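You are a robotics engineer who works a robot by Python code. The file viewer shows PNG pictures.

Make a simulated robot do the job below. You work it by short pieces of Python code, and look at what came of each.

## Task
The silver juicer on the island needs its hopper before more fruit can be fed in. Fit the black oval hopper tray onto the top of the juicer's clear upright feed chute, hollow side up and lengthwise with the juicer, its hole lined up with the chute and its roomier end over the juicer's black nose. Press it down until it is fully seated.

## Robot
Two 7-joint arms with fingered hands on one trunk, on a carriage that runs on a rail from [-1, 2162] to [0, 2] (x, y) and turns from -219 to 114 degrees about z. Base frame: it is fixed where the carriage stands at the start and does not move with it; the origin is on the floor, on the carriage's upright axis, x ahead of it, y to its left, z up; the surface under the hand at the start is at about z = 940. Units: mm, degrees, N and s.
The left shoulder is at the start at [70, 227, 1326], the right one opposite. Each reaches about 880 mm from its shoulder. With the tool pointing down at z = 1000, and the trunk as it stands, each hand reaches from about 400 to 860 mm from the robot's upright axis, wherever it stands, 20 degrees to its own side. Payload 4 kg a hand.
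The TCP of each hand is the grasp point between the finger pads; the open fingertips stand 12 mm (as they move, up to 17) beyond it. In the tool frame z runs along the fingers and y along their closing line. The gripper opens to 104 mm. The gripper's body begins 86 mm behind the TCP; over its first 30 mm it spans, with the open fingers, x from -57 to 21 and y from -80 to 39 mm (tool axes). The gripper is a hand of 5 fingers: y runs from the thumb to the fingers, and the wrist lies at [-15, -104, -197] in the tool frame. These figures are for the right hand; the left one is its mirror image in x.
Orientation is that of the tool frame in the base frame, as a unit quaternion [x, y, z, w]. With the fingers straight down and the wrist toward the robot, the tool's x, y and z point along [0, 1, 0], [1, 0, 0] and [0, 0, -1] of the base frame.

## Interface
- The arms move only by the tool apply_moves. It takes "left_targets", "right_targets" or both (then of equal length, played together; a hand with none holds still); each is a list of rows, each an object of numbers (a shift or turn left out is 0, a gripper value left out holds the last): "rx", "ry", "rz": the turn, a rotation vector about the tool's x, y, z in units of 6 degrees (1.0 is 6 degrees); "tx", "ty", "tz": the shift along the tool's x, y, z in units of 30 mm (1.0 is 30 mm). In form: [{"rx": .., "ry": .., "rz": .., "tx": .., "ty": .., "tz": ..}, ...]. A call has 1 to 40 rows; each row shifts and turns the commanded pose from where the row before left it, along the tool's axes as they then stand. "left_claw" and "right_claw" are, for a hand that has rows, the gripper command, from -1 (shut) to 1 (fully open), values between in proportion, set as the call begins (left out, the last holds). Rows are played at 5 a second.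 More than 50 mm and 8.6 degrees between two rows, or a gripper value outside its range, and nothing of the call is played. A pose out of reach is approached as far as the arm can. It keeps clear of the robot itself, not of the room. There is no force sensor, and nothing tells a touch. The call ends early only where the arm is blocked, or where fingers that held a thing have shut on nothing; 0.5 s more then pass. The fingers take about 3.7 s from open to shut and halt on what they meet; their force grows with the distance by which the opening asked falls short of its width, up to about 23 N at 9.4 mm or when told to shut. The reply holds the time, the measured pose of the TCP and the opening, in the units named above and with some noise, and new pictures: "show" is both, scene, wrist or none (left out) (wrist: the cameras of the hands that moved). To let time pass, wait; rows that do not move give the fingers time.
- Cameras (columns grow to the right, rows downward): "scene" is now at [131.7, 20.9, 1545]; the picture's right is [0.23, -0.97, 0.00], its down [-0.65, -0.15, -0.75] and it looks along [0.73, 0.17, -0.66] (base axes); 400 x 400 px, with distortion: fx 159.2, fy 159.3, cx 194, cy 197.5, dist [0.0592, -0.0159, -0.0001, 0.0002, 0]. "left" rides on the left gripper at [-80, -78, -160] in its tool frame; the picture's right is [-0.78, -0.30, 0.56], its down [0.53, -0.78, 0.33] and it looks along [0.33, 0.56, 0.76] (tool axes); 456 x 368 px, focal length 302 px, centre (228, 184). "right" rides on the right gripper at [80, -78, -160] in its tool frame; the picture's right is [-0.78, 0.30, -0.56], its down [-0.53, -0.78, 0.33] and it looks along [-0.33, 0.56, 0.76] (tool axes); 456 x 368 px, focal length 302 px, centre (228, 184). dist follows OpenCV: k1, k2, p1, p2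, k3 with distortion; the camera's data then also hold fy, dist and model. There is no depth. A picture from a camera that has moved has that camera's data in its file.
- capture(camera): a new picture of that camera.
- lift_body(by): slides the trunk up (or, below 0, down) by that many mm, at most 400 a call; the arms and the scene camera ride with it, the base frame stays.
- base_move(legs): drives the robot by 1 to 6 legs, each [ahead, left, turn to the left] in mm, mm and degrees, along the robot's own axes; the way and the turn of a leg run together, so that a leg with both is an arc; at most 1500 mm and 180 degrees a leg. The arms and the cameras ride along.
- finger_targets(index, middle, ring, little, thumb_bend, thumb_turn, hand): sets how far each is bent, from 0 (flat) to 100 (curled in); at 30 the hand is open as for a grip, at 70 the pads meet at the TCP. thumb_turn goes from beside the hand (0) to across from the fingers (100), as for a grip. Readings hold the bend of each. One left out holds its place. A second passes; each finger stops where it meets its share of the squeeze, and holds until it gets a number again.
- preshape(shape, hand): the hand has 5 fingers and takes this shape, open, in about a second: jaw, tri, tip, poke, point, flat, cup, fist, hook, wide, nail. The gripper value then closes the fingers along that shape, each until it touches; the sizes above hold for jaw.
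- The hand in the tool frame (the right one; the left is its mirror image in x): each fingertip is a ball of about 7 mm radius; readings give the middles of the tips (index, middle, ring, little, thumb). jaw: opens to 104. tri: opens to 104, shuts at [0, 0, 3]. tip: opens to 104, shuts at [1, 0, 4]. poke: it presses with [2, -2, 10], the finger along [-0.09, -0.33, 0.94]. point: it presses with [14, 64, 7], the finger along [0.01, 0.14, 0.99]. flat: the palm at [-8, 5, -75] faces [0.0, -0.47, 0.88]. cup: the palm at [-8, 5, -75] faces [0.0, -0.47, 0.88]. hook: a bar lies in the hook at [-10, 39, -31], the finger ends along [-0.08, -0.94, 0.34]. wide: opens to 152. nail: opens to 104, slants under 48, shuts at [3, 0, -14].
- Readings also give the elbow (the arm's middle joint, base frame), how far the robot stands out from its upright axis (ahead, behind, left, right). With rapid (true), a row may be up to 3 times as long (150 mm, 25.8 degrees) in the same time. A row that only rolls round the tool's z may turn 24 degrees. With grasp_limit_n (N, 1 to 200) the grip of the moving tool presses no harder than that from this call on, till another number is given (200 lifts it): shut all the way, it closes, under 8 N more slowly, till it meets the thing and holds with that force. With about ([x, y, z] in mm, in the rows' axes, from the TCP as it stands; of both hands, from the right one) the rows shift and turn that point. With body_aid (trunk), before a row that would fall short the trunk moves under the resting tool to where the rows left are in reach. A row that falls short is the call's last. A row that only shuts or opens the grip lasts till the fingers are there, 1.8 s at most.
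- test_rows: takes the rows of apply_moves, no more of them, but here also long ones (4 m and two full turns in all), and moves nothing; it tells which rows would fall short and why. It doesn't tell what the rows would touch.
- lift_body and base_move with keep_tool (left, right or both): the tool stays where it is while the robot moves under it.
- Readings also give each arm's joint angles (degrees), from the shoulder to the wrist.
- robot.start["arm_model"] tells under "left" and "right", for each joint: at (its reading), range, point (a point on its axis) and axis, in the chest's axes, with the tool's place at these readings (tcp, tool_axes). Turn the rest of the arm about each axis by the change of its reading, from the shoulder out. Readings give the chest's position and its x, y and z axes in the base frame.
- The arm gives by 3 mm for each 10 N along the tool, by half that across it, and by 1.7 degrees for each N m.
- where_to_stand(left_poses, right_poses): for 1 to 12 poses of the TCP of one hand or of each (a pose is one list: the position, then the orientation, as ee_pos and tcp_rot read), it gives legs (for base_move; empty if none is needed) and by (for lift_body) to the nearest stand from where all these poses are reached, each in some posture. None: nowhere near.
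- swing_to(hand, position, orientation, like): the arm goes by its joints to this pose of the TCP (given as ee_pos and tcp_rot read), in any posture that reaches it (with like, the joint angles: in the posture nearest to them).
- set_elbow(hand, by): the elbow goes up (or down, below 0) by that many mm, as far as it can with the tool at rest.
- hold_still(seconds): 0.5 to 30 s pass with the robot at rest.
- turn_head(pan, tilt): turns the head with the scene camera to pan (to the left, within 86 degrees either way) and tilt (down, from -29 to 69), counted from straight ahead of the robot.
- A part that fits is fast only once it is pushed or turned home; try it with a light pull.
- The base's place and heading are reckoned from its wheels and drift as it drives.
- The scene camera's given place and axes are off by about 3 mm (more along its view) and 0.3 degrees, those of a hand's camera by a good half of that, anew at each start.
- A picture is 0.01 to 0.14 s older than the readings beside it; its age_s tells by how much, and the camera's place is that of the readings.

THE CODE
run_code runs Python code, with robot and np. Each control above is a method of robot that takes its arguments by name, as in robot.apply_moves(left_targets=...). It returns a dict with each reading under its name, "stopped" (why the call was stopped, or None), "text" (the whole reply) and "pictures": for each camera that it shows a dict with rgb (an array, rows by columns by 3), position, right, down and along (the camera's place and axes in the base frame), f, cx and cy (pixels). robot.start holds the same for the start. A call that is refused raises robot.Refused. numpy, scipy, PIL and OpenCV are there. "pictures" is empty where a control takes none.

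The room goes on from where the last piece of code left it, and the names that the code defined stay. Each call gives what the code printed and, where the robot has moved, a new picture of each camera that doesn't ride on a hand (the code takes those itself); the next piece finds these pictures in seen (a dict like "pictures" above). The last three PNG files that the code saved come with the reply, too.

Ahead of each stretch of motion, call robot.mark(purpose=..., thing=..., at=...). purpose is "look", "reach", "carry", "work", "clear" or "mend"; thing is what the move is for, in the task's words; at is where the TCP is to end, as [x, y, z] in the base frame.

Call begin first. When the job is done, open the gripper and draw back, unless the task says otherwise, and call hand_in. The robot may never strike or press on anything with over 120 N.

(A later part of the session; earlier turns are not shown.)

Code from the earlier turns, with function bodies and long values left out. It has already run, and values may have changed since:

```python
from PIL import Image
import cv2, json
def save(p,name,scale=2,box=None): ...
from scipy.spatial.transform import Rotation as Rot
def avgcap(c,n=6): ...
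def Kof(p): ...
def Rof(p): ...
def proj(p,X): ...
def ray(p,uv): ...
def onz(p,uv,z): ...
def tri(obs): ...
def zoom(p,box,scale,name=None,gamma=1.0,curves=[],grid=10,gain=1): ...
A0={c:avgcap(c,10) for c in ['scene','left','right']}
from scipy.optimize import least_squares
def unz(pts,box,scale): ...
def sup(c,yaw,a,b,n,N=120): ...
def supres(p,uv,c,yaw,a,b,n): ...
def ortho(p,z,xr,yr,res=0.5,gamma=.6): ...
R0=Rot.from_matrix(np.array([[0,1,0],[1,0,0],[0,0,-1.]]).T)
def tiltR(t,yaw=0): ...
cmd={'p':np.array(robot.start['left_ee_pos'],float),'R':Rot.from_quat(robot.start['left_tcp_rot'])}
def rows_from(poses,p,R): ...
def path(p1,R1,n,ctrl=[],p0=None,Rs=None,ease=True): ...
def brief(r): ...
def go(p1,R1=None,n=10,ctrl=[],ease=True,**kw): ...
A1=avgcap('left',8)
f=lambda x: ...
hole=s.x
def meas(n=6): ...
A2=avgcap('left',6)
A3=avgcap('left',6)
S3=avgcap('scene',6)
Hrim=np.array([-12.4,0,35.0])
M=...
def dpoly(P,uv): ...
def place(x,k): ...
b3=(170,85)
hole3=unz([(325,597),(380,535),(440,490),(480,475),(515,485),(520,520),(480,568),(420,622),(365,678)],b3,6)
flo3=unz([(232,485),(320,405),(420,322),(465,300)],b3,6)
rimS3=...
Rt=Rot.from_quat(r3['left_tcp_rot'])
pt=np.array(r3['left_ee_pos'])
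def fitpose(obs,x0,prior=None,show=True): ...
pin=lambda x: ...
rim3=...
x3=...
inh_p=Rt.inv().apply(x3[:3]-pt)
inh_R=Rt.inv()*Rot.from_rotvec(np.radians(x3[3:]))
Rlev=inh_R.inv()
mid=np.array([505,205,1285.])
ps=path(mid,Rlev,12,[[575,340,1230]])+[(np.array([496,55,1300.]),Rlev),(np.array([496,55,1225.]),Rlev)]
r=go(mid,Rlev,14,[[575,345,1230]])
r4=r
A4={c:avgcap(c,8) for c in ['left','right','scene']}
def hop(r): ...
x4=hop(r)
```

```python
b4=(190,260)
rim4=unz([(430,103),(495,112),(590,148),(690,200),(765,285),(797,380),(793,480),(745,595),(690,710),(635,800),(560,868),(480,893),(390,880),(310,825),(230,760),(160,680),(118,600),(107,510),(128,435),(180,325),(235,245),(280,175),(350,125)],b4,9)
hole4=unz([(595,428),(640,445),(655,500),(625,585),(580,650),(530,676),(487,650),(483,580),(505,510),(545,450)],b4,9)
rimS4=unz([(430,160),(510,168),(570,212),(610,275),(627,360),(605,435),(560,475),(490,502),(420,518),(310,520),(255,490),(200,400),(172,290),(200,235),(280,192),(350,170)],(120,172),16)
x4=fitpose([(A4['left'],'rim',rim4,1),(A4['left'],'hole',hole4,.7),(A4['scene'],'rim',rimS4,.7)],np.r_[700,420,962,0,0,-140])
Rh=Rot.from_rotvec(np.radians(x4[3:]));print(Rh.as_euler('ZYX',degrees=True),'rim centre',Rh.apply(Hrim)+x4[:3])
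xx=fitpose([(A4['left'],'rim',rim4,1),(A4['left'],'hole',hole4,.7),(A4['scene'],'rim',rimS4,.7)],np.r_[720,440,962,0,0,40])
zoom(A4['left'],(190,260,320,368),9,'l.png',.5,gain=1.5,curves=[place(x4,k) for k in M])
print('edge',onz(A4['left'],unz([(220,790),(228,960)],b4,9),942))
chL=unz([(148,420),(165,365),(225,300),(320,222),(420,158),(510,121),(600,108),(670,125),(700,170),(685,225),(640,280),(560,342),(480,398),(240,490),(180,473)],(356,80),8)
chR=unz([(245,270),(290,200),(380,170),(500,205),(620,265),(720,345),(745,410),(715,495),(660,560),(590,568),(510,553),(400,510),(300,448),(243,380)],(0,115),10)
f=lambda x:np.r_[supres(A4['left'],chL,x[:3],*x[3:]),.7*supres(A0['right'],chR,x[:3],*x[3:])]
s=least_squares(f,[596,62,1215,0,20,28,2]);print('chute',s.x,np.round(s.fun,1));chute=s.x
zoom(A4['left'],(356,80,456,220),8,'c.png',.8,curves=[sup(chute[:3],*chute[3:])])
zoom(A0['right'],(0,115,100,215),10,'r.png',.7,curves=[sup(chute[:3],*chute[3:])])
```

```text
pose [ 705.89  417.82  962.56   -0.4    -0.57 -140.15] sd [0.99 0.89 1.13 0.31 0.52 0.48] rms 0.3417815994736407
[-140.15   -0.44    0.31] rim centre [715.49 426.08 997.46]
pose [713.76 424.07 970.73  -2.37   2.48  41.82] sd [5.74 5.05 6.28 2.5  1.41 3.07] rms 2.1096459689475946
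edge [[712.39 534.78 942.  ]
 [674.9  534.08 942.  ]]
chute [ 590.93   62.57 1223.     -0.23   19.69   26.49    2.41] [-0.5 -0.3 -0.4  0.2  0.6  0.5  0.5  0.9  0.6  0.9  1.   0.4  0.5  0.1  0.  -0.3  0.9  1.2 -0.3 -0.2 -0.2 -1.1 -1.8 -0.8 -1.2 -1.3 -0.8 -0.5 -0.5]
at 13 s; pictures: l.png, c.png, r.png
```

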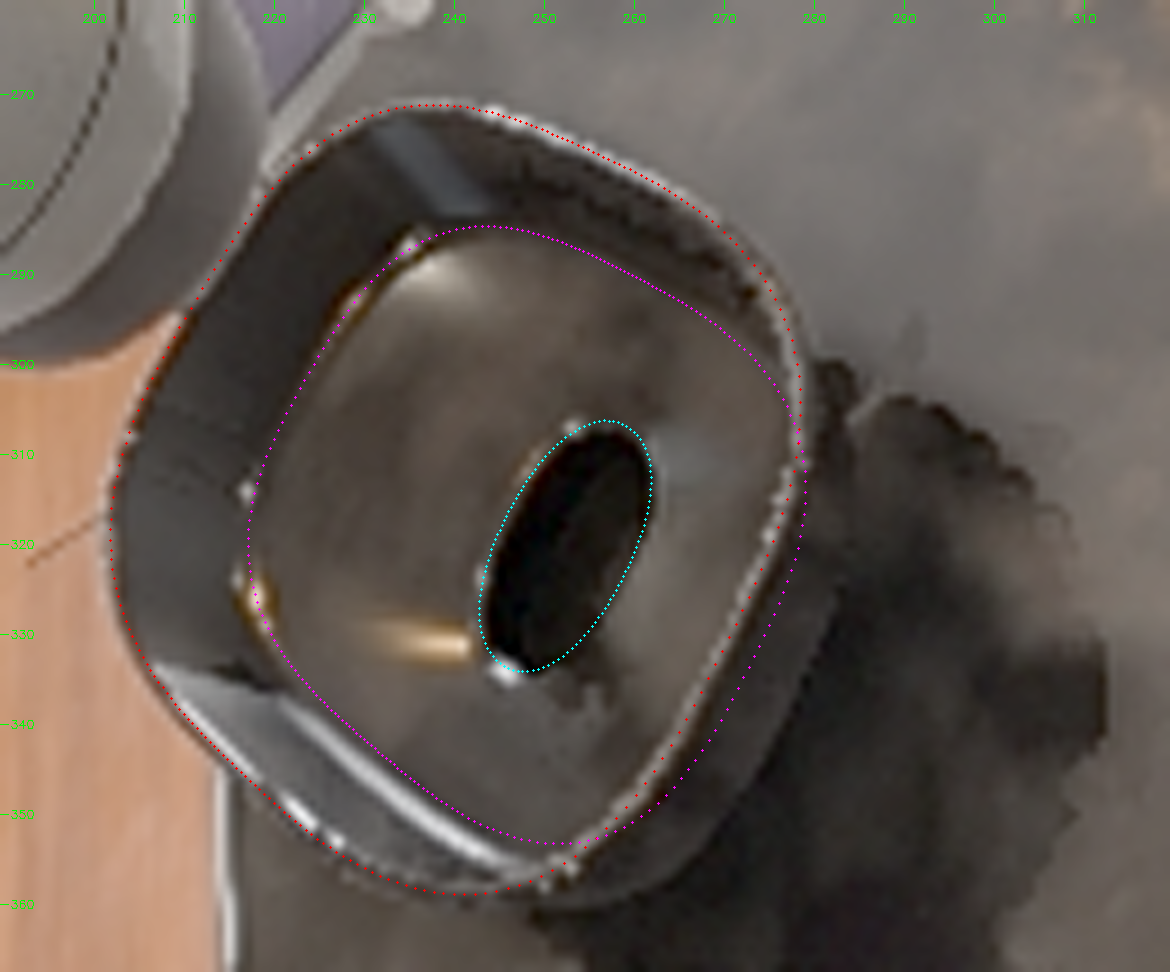

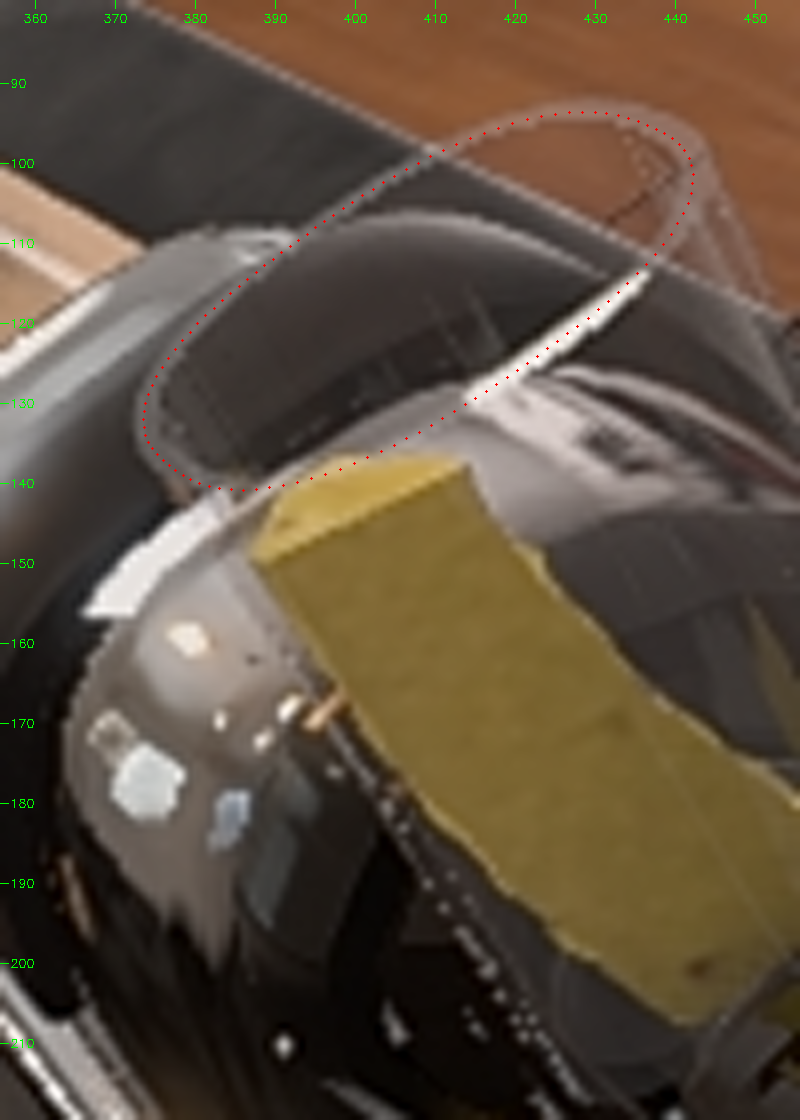

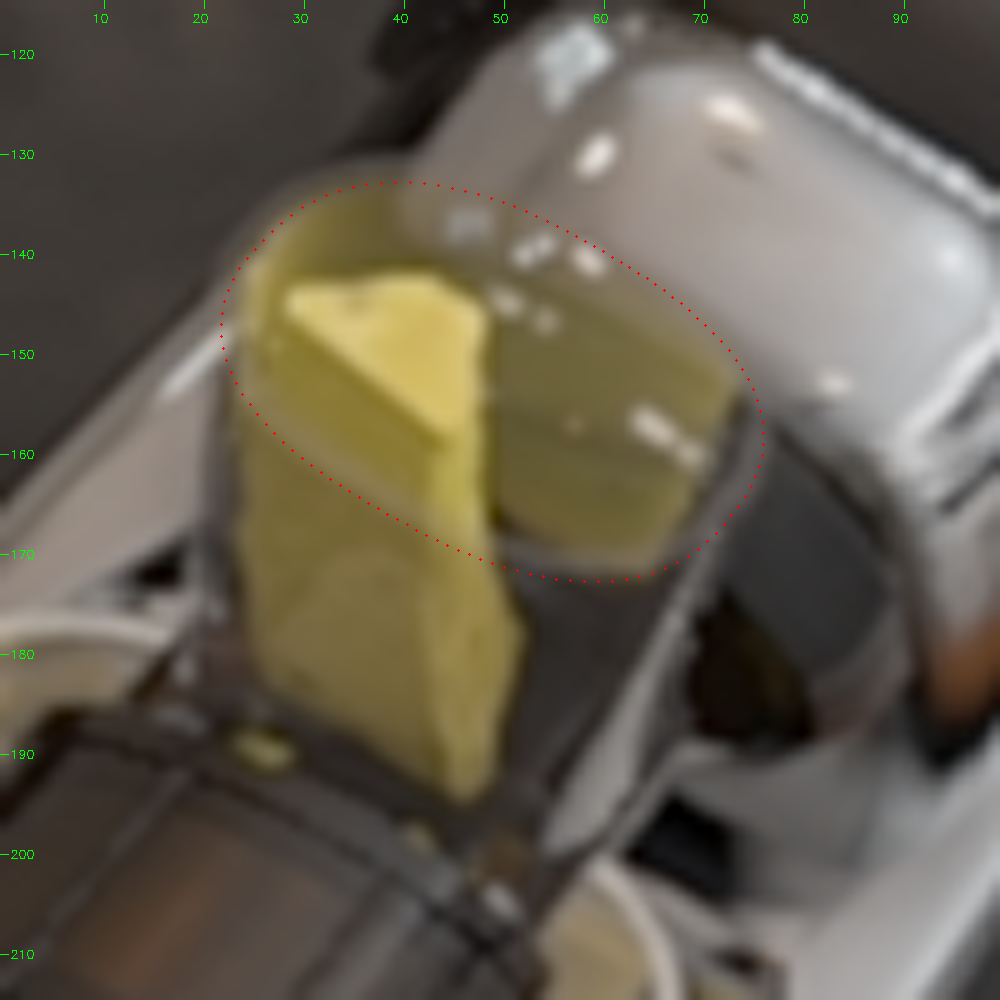

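```python
bx=(170,85,320,285)
Image.fromarray(np.hstack([zoom(A,bx,4,None,.45,gain=1.5) for A in [A2,A3,A4['left']]])).save('l.png')
for A in [A2,A3]: print(A['position'])
zoom(A1,(140,110,300,330),5,'c.png',.7)
```

```text
[ 456.9  275.2 1091. ]
[ 457.   274.5 1149.8]
at 13 s; pictures: l.png, c.png
```

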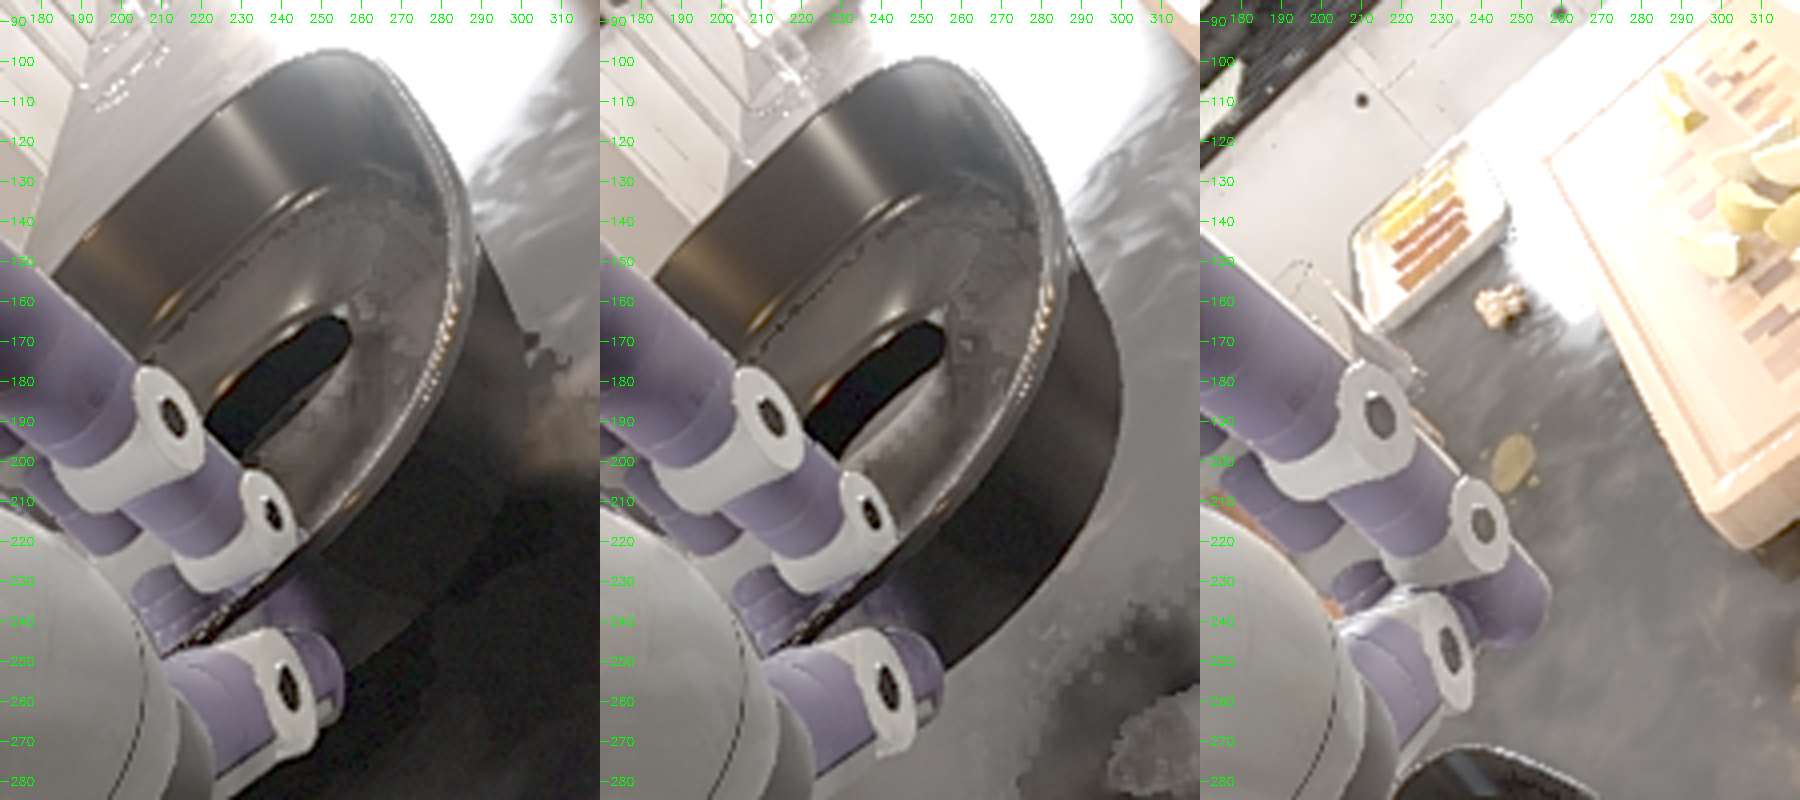

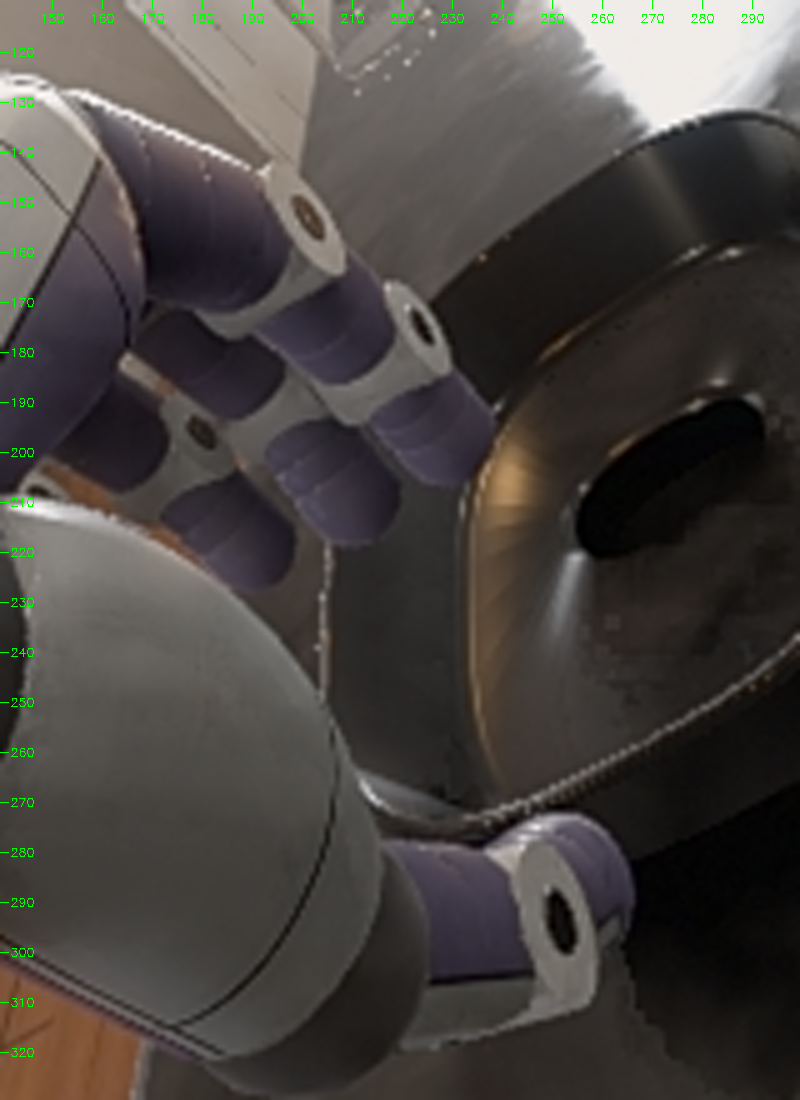

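```python
camT={'position':np.array([-80,-78,-160.]),'f':301.6,'cx':228.,'cy':184.}
Rs=Rot.from_quat(robot.start['left_tcp_rot'])
for k in ['right','down','along']: camT[k]=Rs.inv().apply(A0['left'][k])
print(Rs.inv().apply(A0['left']['position']-np.array(robot.start['left_ee_pos'])))
def onx(uv,x):
    d=ray(camT,uv)[0];return camT['position']+d*(x-camT['position'][0])/d[0]
for nm,pip,dip,ip in [('30',(198,152),(215,160),(261,320)),('52',(201.5,152.5),(223.5,174.5),(251.5,293)),('69',(212.5,188),(238,213),(241.5,257))]:
    print(nm,'PIP',onx(pip,-15.5),'DIP',onx(dip,-14.5),'IP',onx(ip,-10))
# table height
print('drop',tri([(A0['left'],np.array([254,103.])),(A4['left'],unz((622,500),(0,0),2.5))]))
Image.fromarray(np.vstack([np.hstack([ortho(A,z,(1000,1160),(300,460),.4) for A in [A0['left'],A4['left'],A0['scene']]]) for z in [940,950]])).save('o.png')
h=lambda dz,g=0,x=np.r_[hole[:3],0,0,.5]:Rot.from_rotvec(np.radians(x[3:])).apply(sup(np.array([0,0,dz]),0,18.5+g,25.4+g,2.3,60))+x[:3]
Image.fromarray(np.hstack([zoom(A0['left'],(300,190,345,235),12,None,.5,gain=3,curves=[h(0),h(-20,3)]),zoom(A1,(250,182,295,227),12,None,.5,gain=4,curves=[h(0),h(-20,3)]),zoom(A4['left'],(230,297,275,342),12,None,.5,gain=4,curves=[h(0,0,x4),h(-20,3,x4)])])).save('l.png')
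```

```text
[ -81.1  -79.1 -159.4]
30 PIP [-15.5   43.64 -38.09] DIP [-14.5   49.27 -16.81] IP [-10.   -53.11 -21.1 ]
52 PIP [-15.5   45.62 -33.92] DIP [-14.5   38.7  -12.14] IP [-10.   -40.03 -21.25]
69 PIP [-15.5   17.09 -35.28] DIP [-14.5    8.03 -12.21] IP [-10.   -19.92 -18.46]
drop (array([1083.17,  379.86,  942.86]), [array([ 0.07, -0.33]), array([-0.09,  0.34])])
at 13 s; pictures: o.png, l.png
```

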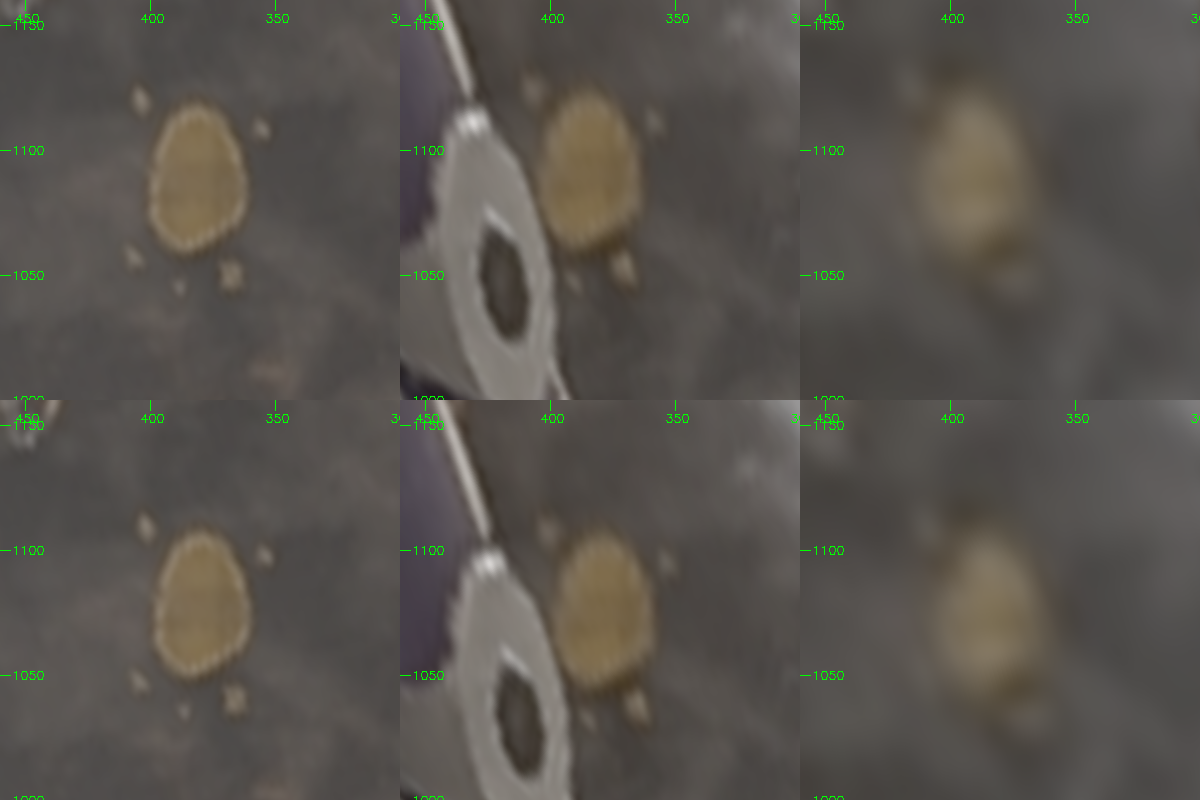

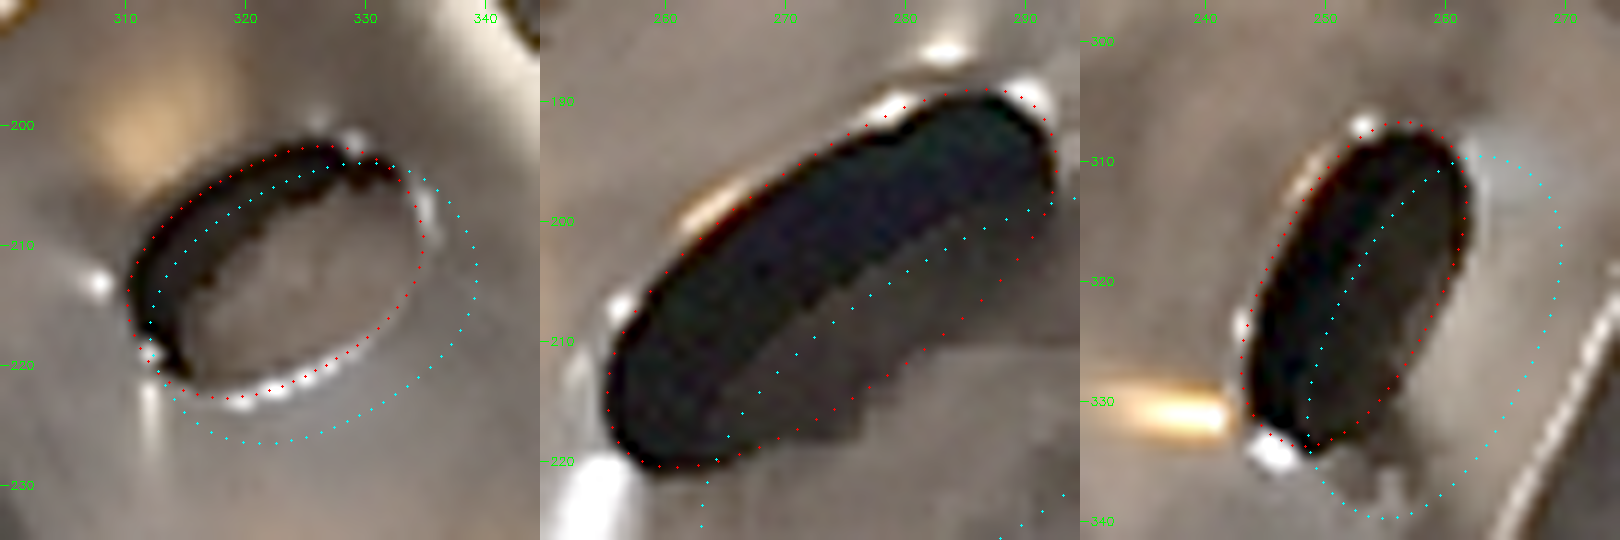

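```python
AM=robot.start['arm_model']
def fk(h,q):
    m=AM[h];R=np.eye(3);t=np.zeros(3);pts=[]
    for i in range(7):
        p=np.array(m['point'][i]);a=np.array(m['axis'][i]);a=a/np.linalg.norm(a)
        pts.append(R@p+t)
        Q=Rot.from_rotvec(a*np.radians(q[i]-m['at'][i])).as_matrix()
        t=t+R@(p-Q@p);R=R@Q
    return R@np.array(m['tcp'])+t,Rot.from_matrix(R@np.array(m['tool_axes']).T),pts
def ik(h,p,R,q0):
    rg=np.array(AM[h]['range']);mid=rg.mean(1);half=(rg[:,1]-rg[:,0])/2
    def f(q):
        a,B,_=fk(h,q);return np.r_[a-p,np.degrees((B*R.inv()).as_rotvec())*3,(q-q0)*.01,((q-mid)/half)**5*.5]
    s=least_squares(f,np.clip(q0,rg[:,0]+.1,rg[:,1]-.1),bounds=(rg[:,0],rg[:,1]),max_nfev=40)
    return s.x,np.linalg.norm(s.fun[:6])
TILT=22
def grip(h,c,yaw,back=0):
    sg=1 if h=='left' else -1
    R=tiltR(TILT,yaw-sg*90)
    return np.array(c,float)+Rot.from_euler('z',yaw,degrees=True).apply([-17,sg*61,18.7])-R.apply([0,0,back]),R
c0=np.array([705.9,417.8,962.3]);c1=np.array([600,420,962.3])
def chk(h,poses,q,chest,every=3):
    for i,(p,R) in enumerate(poses):
        q,e=ik(h,p-chest,R,q)
        if i%every==every-1 or e>1: print(h,i,p.round(),q.round(),round(e,1),'elbow',(fk(h,q)[2][3]+chest).round(),'wrist',(fk(h,q)[2][5]+chest).round())
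    return q
for by in [540]:
    chest=np.array([0,by+2,1327.])
    pR=np.array(r4['right_ee_pos'])+[0,by,0];pL=np.array(r4['left_ee_pos'])+[0,by,0]
    ps=path(*grip('right',c0,-140,60),5,p0=pR,Rs=R0,ease=False)+[grip('right',c0+(c1-c0)*s,-140*(1-s)) for s in np.linspace(0,1,7)]+[grip('right',c1+[0,0,z],0) for z in [120,240,350]]
    chk('right',ps,np.array(r4['right_joint angles']),chest)
    ps=path(*grip('left',c1,0,60),5,p0=pL,Rs=Rlev,ease=False)+[grip('left',c1+[0,0,z],0) for z in [0,120,240,350]]
    chk('left',ps,np.array(r4['left_joint angles']),chest)
pl=lambda pr:list(map(float,np.r_[pr[0],pr[1].as_quat()]))
print(robot.where_to_stand(right_poses=[pl(grip('right',c0,-140)),pl(grip('right',c1,0)),pl(grip('right',c1+[0,0,350],0))],left_poses=[pl(grip('left',c1+[0,200,300],0)),pl(grip('left',c1,0)),pl(grip('left',c1+[0,0,350],0))])['text'])
d=[np.clip(np.abs(A0[c]['rgbf']/A0[c]['rgbf'].mean()-A4[c]['rgbf']/A4[c]['rgbf'].mean())*300,0,255).astype(np.uint8) for c in ['scene','right']]
Image.fromarray(np.hstack([cv2.resize(d[0][100:350,100:280],None,fx=3,fy=3),cv2.resize(d[1][:,:260],(530,750))])).save('o.png')
```

```text
right 2 [ 605.  481. 1188.] [ 111.   14. -111.   97.   62.  -93.  112.] 0.0 elbow [ 384.  252. 1442.] wrist [ 474.  547. 1356.]
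right 5 [680. 475. 981.] [  82.   -4. -118.   57.   45.  -92.  124.] 0.0 elbow [ 403.  356. 1269.] wrist [ 559.  597. 1125.]
right 8 [590. 414. 981.] [  84.   44. -120.  109.   -2.  -43.  102.] 0.0 elbow [ 322.   91. 1291.] wrist [ 435.  342. 1125.]
right 11 [583. 359. 981.] [  79.   43. -109.   64.  -17.   59.   75.] 0.0 elbow [ 326.  100. 1270.] wrist [ 598.  188. 1125.]
right 14 [ 583.  359. 1331.] [ 112.   47. -102.   70.  -23.   76.  111.] 0.0 elbow [ 301.   83. 1417.] wrist [ 598.  188. 1475.]
left 2 [ 553.  600. 1136.] [ 57.  47. -58. 113.  68. -45.   3.] 0.0 elbow [ 283. 1003. 1203.] wrist [ 464.  749. 1278.]
left 5 [583. 481. 981.] [ 52.  15. -56.  65.  99. -59. -66.] 0.0 elbow [ 337.  839. 1129.] wrist [ 598.  652. 1125.]
left 8 [ 583.  481. 1331.] [ 84.  15. -50.  71. 105. -76. -35.] 0.0 elbow [ 402.  839. 1304.] wrist [ 598.  652. 1475.]
legs: [[-0.1, 525.2, 0.0]]
by: 0.0
at 13 s; pictures: scene, o.png
```

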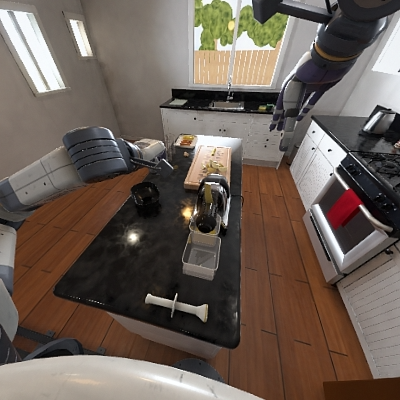

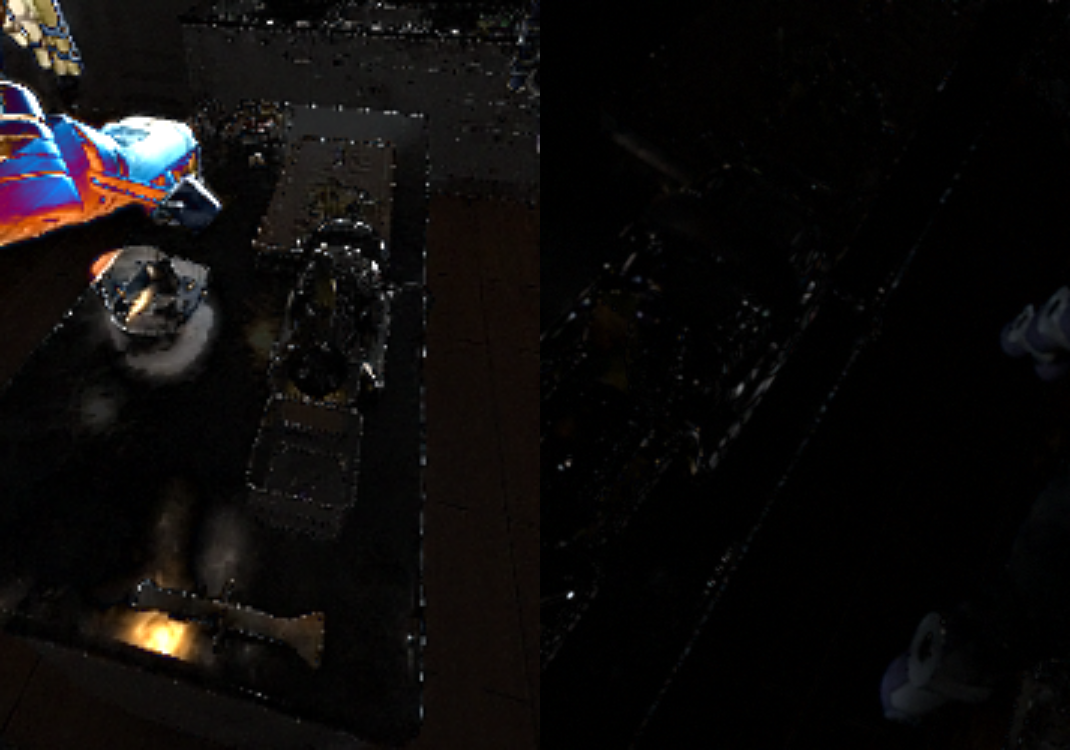

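```python
robot.mark(purpose='mend',thing='black oval hopper tray',at=grip('right',c0,-140)[0].tolist())
r=robot.base_move(legs=[[0,555,0]]);print(r['text']);r5=r
A5={c:avgcap(c,6) for c in ['right','scene']}
zoom(A5['right'],(0,0,456,368),2.5,'r.png',.55,curves=[place(x4,k) for k in ['rim','hole']],grid=50)
zoom(A5['scene'],(200,150,400,300),6,'s.png',.55,curves=[place(x4,k)[::4] for k in ['rim','hole']]+[sup(chute[:3],*chute[3:],30)])
```

```text
clock: 15.4
left_ee_pos: [507.5, 392.1, 1285.2]
left_tcp_rot: [0.713, 0.665, 0.166, 0.146]
left_opening: 0.0
left_shape: jaw
left_bend: [73.0, 72.0, 71.0, 71.0, 74.0, 100.0]
left_fingertips: [[-8.5, -3.3, 1.3], [11.9, -0.9, 1.9], [27.4, 3.2, 0.1], [41.8, 5.7, -12.9], [-0.3, 11.3, -7.9]]
left_joint angles: [70.7, 56.9, -45.9, 138.0, 43.8, -92.4, 58.8]
left_elbow: [260.6, 685.1, 1277.5]
right_ee_pos: [513.6, 111.9, 1413.3]
right_tcp_rot: [0.707, 0.707, 0.0, 0.001]
right_opening: 103.6
right_shape: jaw
right_bend: [30.0, 30.0, 30.0, 30.0, 30.0, 97.0]
right_fingertips: [[5.5, 57.9, 3.2], [-10.9, 59.1, 3.7], [-27.6, 58.2, 0.1], [-43.3, 57.3, -18.9], [0.2, -59.7, 1.3]]
right_joint angles: [123.2, 30.1, -81.2, 98.2, 87.8, -97.1, 67.7]
right_elbow: [322.5, -192.3, 1496.1]
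trunk travel left (down, up): [-822.0, 118.0]
robot x, y, heading: [3.2, 186.0, 0.0]
stands out: [590.0, 228.0, 2198.0, 441.0]
chest position: [0.3, 187.8, 1326.2]
chest axes: [[1.0, -0.0003, -0.0002], [0.0003, 1.0, -0.0035], [0.0002, 0.0035, 1.0]]
head pan, tilt: [13.2, 41.6]
stopped in leg 1: the held thing left the tool; the commanded pose is now the measured one
at 15 s; pictures: scene, r.png, s.png
```

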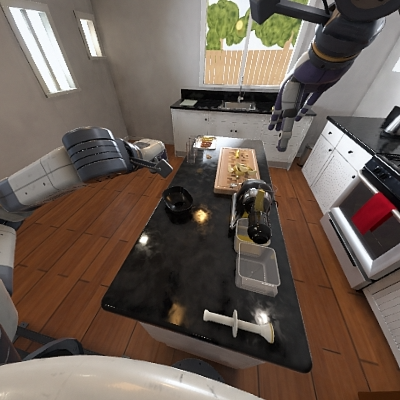

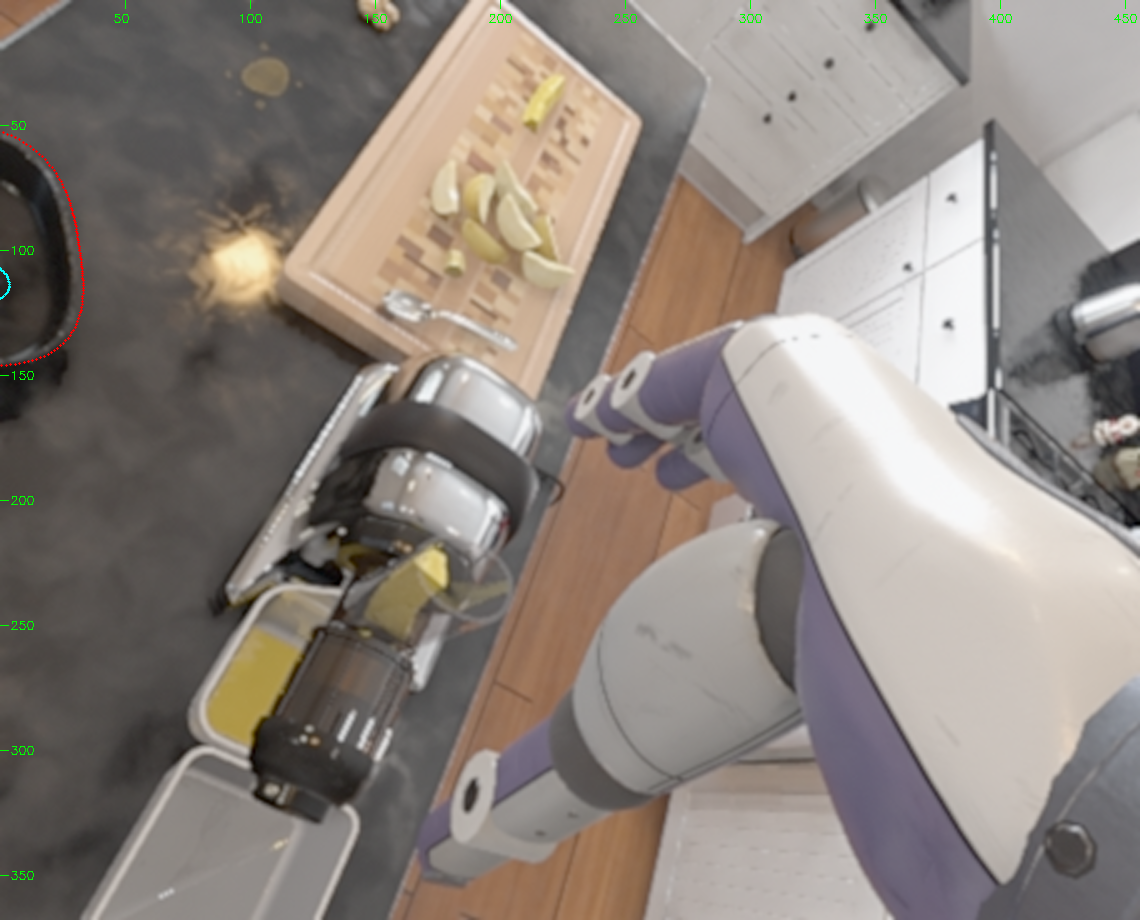

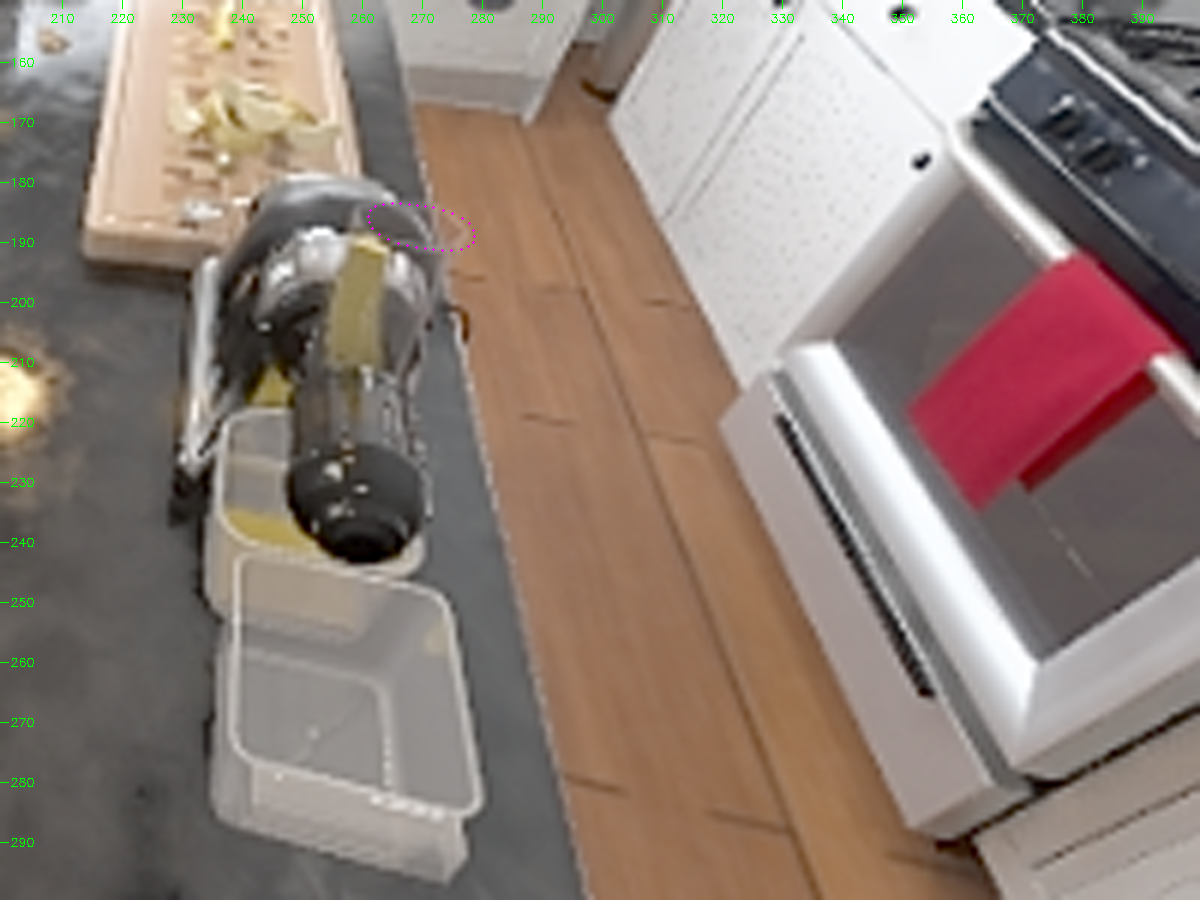

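```python
r=robot.base_move(legs=[[0,369,0]]);print(r['text']);r6=r
A6={c:avgcap(c,6) for c in ['right','scene']}
zoom(A6['right'],(0,0,456,368),2.5,'r.png',.55,curves=[place(x4,k) for k in ['rim','hole']],grid=50)
zoom(A6['scene'],(200,150,400,300),6,'s.png',.55,curves=[place(x4,k)[::4] for k in ['rim','hole']]+[sup(chute[:3],*chute[3:],30)])
zoom(A5['right'],(130,200,220,280),10,'c.png',.7,curves=[sup(chute[:3],*chute[3:],60)])
```

```text
clock: 18.5
left_ee_pos: [507.9, 762.4, 1286.6]
left_tcp_rot: [0.714, 0.664, 0.166, 0.145]
left_opening: 6.0
left_shape: jaw
left_bend: [71.0, 71.0, 71.0, 71.0, 62.0, 100.0]
left_fingertips: [[-6.6, 2.0, 4.5], [11.0, 2.1, 3.1], [27.4, 3.2, 0.1], [41.8, 5.7, -12.9], [0.6, -13.0, 0.1]]
left_joint angles: [70.7, 56.9, -45.9, 137.9, 43.8, -92.3, 58.7]
left_elbow: [262.1, 1063.2, 1271.8]
right_ee_pos: [514.5, 480.9, 1414.2]
right_tcp_rot: [0.708, 0.706, 0.0, -0.002]
right_opening: 103.6
right_shape: jaw
right_bend: [30.0, 30.0, 30.0, 30.0, 30.0, 97.0]
right_fingertips: [[5.5, 57.9, 3.2], [-10.9, 59.1, 3.7], [-27.6, 58.2, 0.1], [-43.3, 57.3, -18.9], [0.2, -59.7, 1.3]]
right_joint angles: [123.2, 30.2, -81.3, 98.2, 87.8, -97.2, 67.7]
right_elbow: [321.3, 180.9, 1495.3]
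trunk travel left (down, up): [-822.0, 118.0]
robot x, y, heading: [-1.6, 560.3, -0.3]
stands out: [590.0, 228.0, 1821.0, 780.0]
chest position: [0.8, 560.8, 1326.5]
chest axes: [[1.0, -0.0036, -0.0001], [0.0036, 1.0, 0.0006], [0.0001, -0.0006, 1.0]]
head pan, tilt: [13.2, 41.6]
at 19 s; pictures: scene, r.png, s.png, c.png
```

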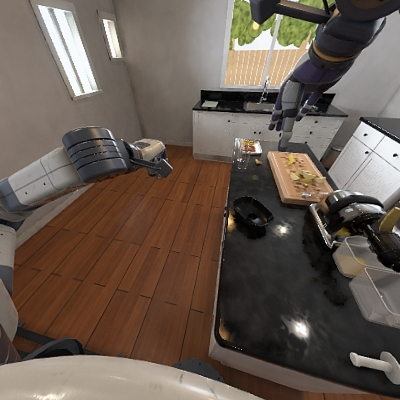

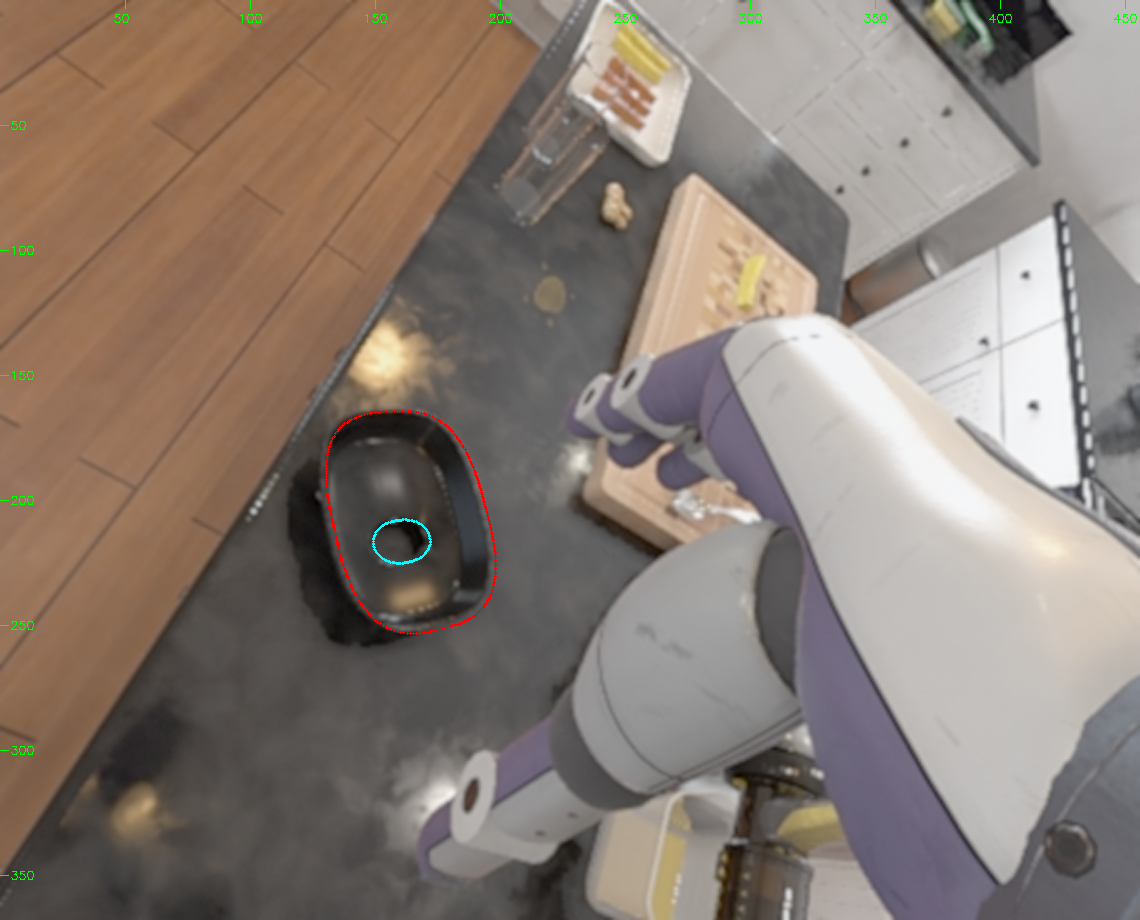

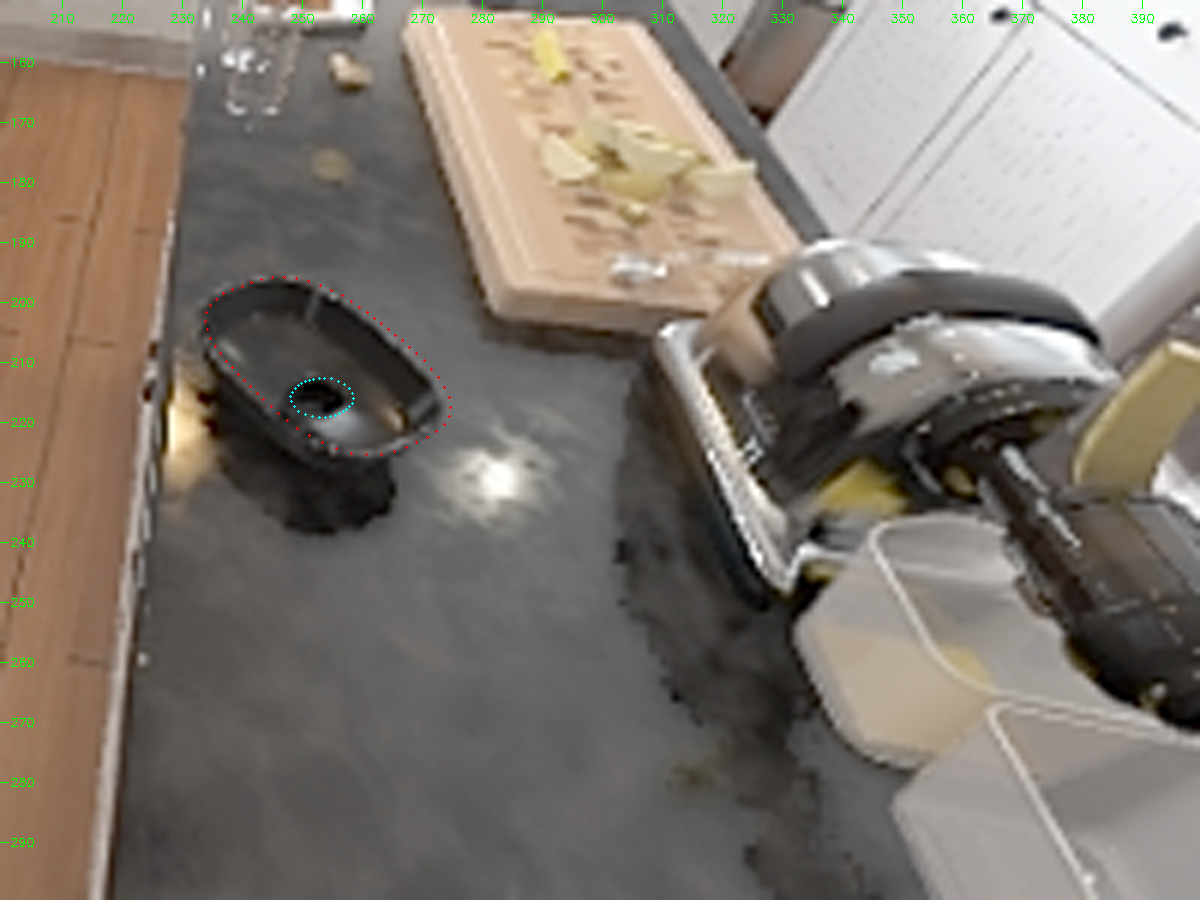

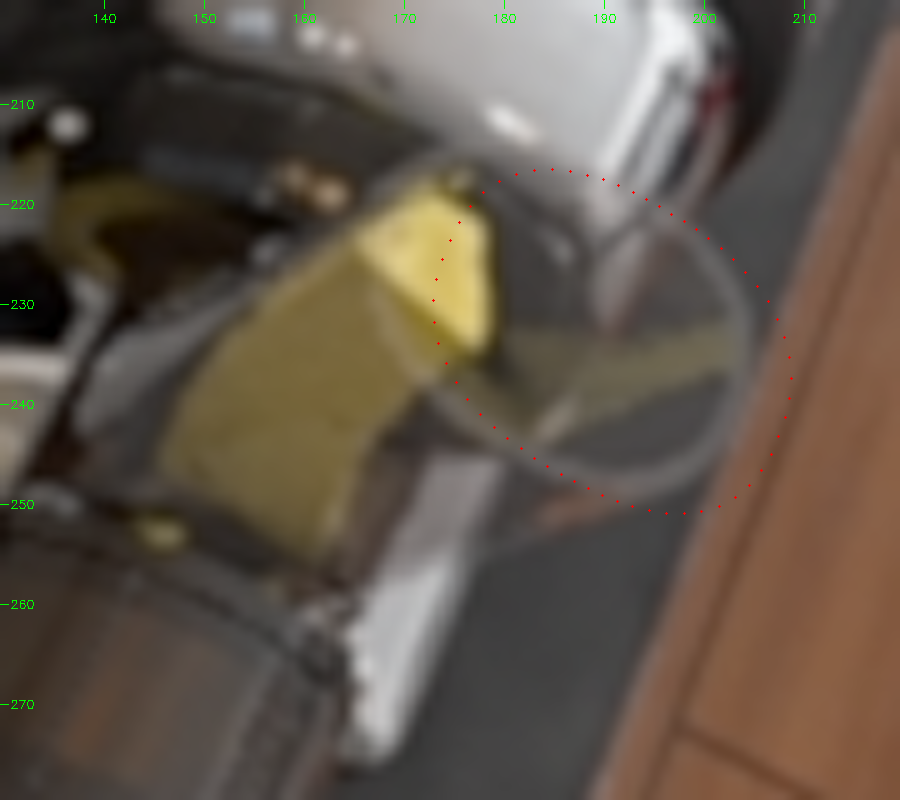

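```python
C={h:{'p':np.array(r6[h+'_ee_pos'],float),'R':Rot.from_quat(r6[h+'_tcp_rot'])} for h in ['left','right']}
def brief2(r,hs=('left','right')):
    print('t',r['clock'],'stopped',r['stopped'],'chest',r['chest position'])
    for h in hs:
        Rm=Rot.from_quat(r[h+'_tcp_rot'])
        print(' ',h,r[h+'_ee_pos'],'err',np.array(r[h+'_ee_pos'])-C[h]['p'],np.degrees((Rm*C[h]['R'].inv()).as_rotvec()),'open',r[h+'_opening'],r[h+'_bend'],'\n    tips',r[h+'_fingertips'],'\n    q',r[h+'_joint angles'],'elbow',r[h+'_elbow'])
def P(h,p,R,n,ctrl=[],ease=True): return path(p,R,n,ctrl,p0=C[h]['p'],Rs=C[h]['R'],ease=ease)
def rowsof(pp): return {h+'_targets':rows_from(ps,C[h]['p'],C[h]['R']) for h,ps in pp.items()}
def play(pp,**kw):
    r=robot.apply_moves(**rowsof(pp),**kw)
    for h,ps in pp.items(): C[h]['p'],C[h]['R']=ps[-1]
    brief2(r,pp.keys())
    if r['stopped']: print(r['text'])
    return r
c0=np.array([706,420.5,962.3]);c1=np.array([560,452,962.3])
pr,Rr=grip('right',c0,-140,65)
psR=P('right',pr,Rr,16,[pr-Rr.apply([0,0,80])])
turn=[grip('right',c0+(c1-c0)*s,-140*(1-s)) for s in np.linspace(0,1,12)]
print(robot.test_rows(**rowsof({'right':psR+turn}))['text'])
L0=(C['left']['p'],C['left']['R'])
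up=[0,150,340]
pp={'right':psR[3::4]+turn+[turn[-1]]*1+[grip('right',c1+[0,0,z],0) for z in up],'left':[L0]*16+[grip('left',c1,0,60)]+[grip('left',c1+[0,0,z],0) for z in up]}
print(robot.test_rows(**rowsof(pp))['text'])
```

```text
every row is in reach
right fingertips at the last pose, as now bent (base frame): [[537.0, 446.0, 999.0], [554.0, 447.0, 999.0], [571.0, 446.0, 1002.0], [586.0, 437.0, 1019.0], [543.0, 337.0, 957.0]]
every row is in reach
left fingertips at the last pose, as now bent (base frame): [[536.0, 511.0, 1319.0], [554.0, 511.0, 1319.0], [570.0, 512.0, 1323.0], [585.0, 514.0, 1336.0], [544.0, 526.0, 1316.0]]
right fingertips at the last pose, as now bent (base frame): [[537.0, 447.0, 1339.0], [554.0, 448.0, 1339.0], [571.0, 446.0, 1342.0], [586.0, 437.0, 1359.0], [543.0, 338.0, 1297.0]]
at 19 s; pictures: scene
```

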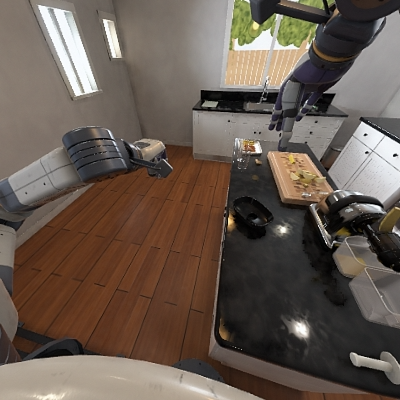

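```python
robot.mark(purpose='mend',thing='black oval hopper tray',at=grip('right',c0,-140)[0].tolist())
r=play({'right':psR},right_claw=-0.35);r7=r
A7=avgcap('right',8)
x7=np.r_[c0,0,0,-140]
zoom(A7,(0,0,456,368),2.5,'r.png',.55,curves=[place(x7,k) for k in ['rim','hole']],grid=50)
zoom(A7,(100,120,290,330),5.5,'c.png',.5,gain=1.5)
```

```text
t 22.4 stopped None chest [1.4, 562.1, 1325.1]
  right [664.9, 497.4, 1040.0] err [ 0.74  0.59 -1.27] [-0.09  0.    0.03] open 33.5 [57.0, 57.0, 57.0, 57.0, 57.0, 100.0] 
    tips [[6.1, 23.6, 3.8], [-11.4, 24.6, 3.6], [-27.2, 25.0, -0.6], [-43.2, 27.5, -12.4], [-0.4, -24.1, 3.0]] 
    q [87.6, 0.1, -112.9, 68.0, 45.8, -99.7, 123.2] elbow [410.4, 351.8, 1303.9]
at 22 s; pictures: scene, r.png, c.png
```

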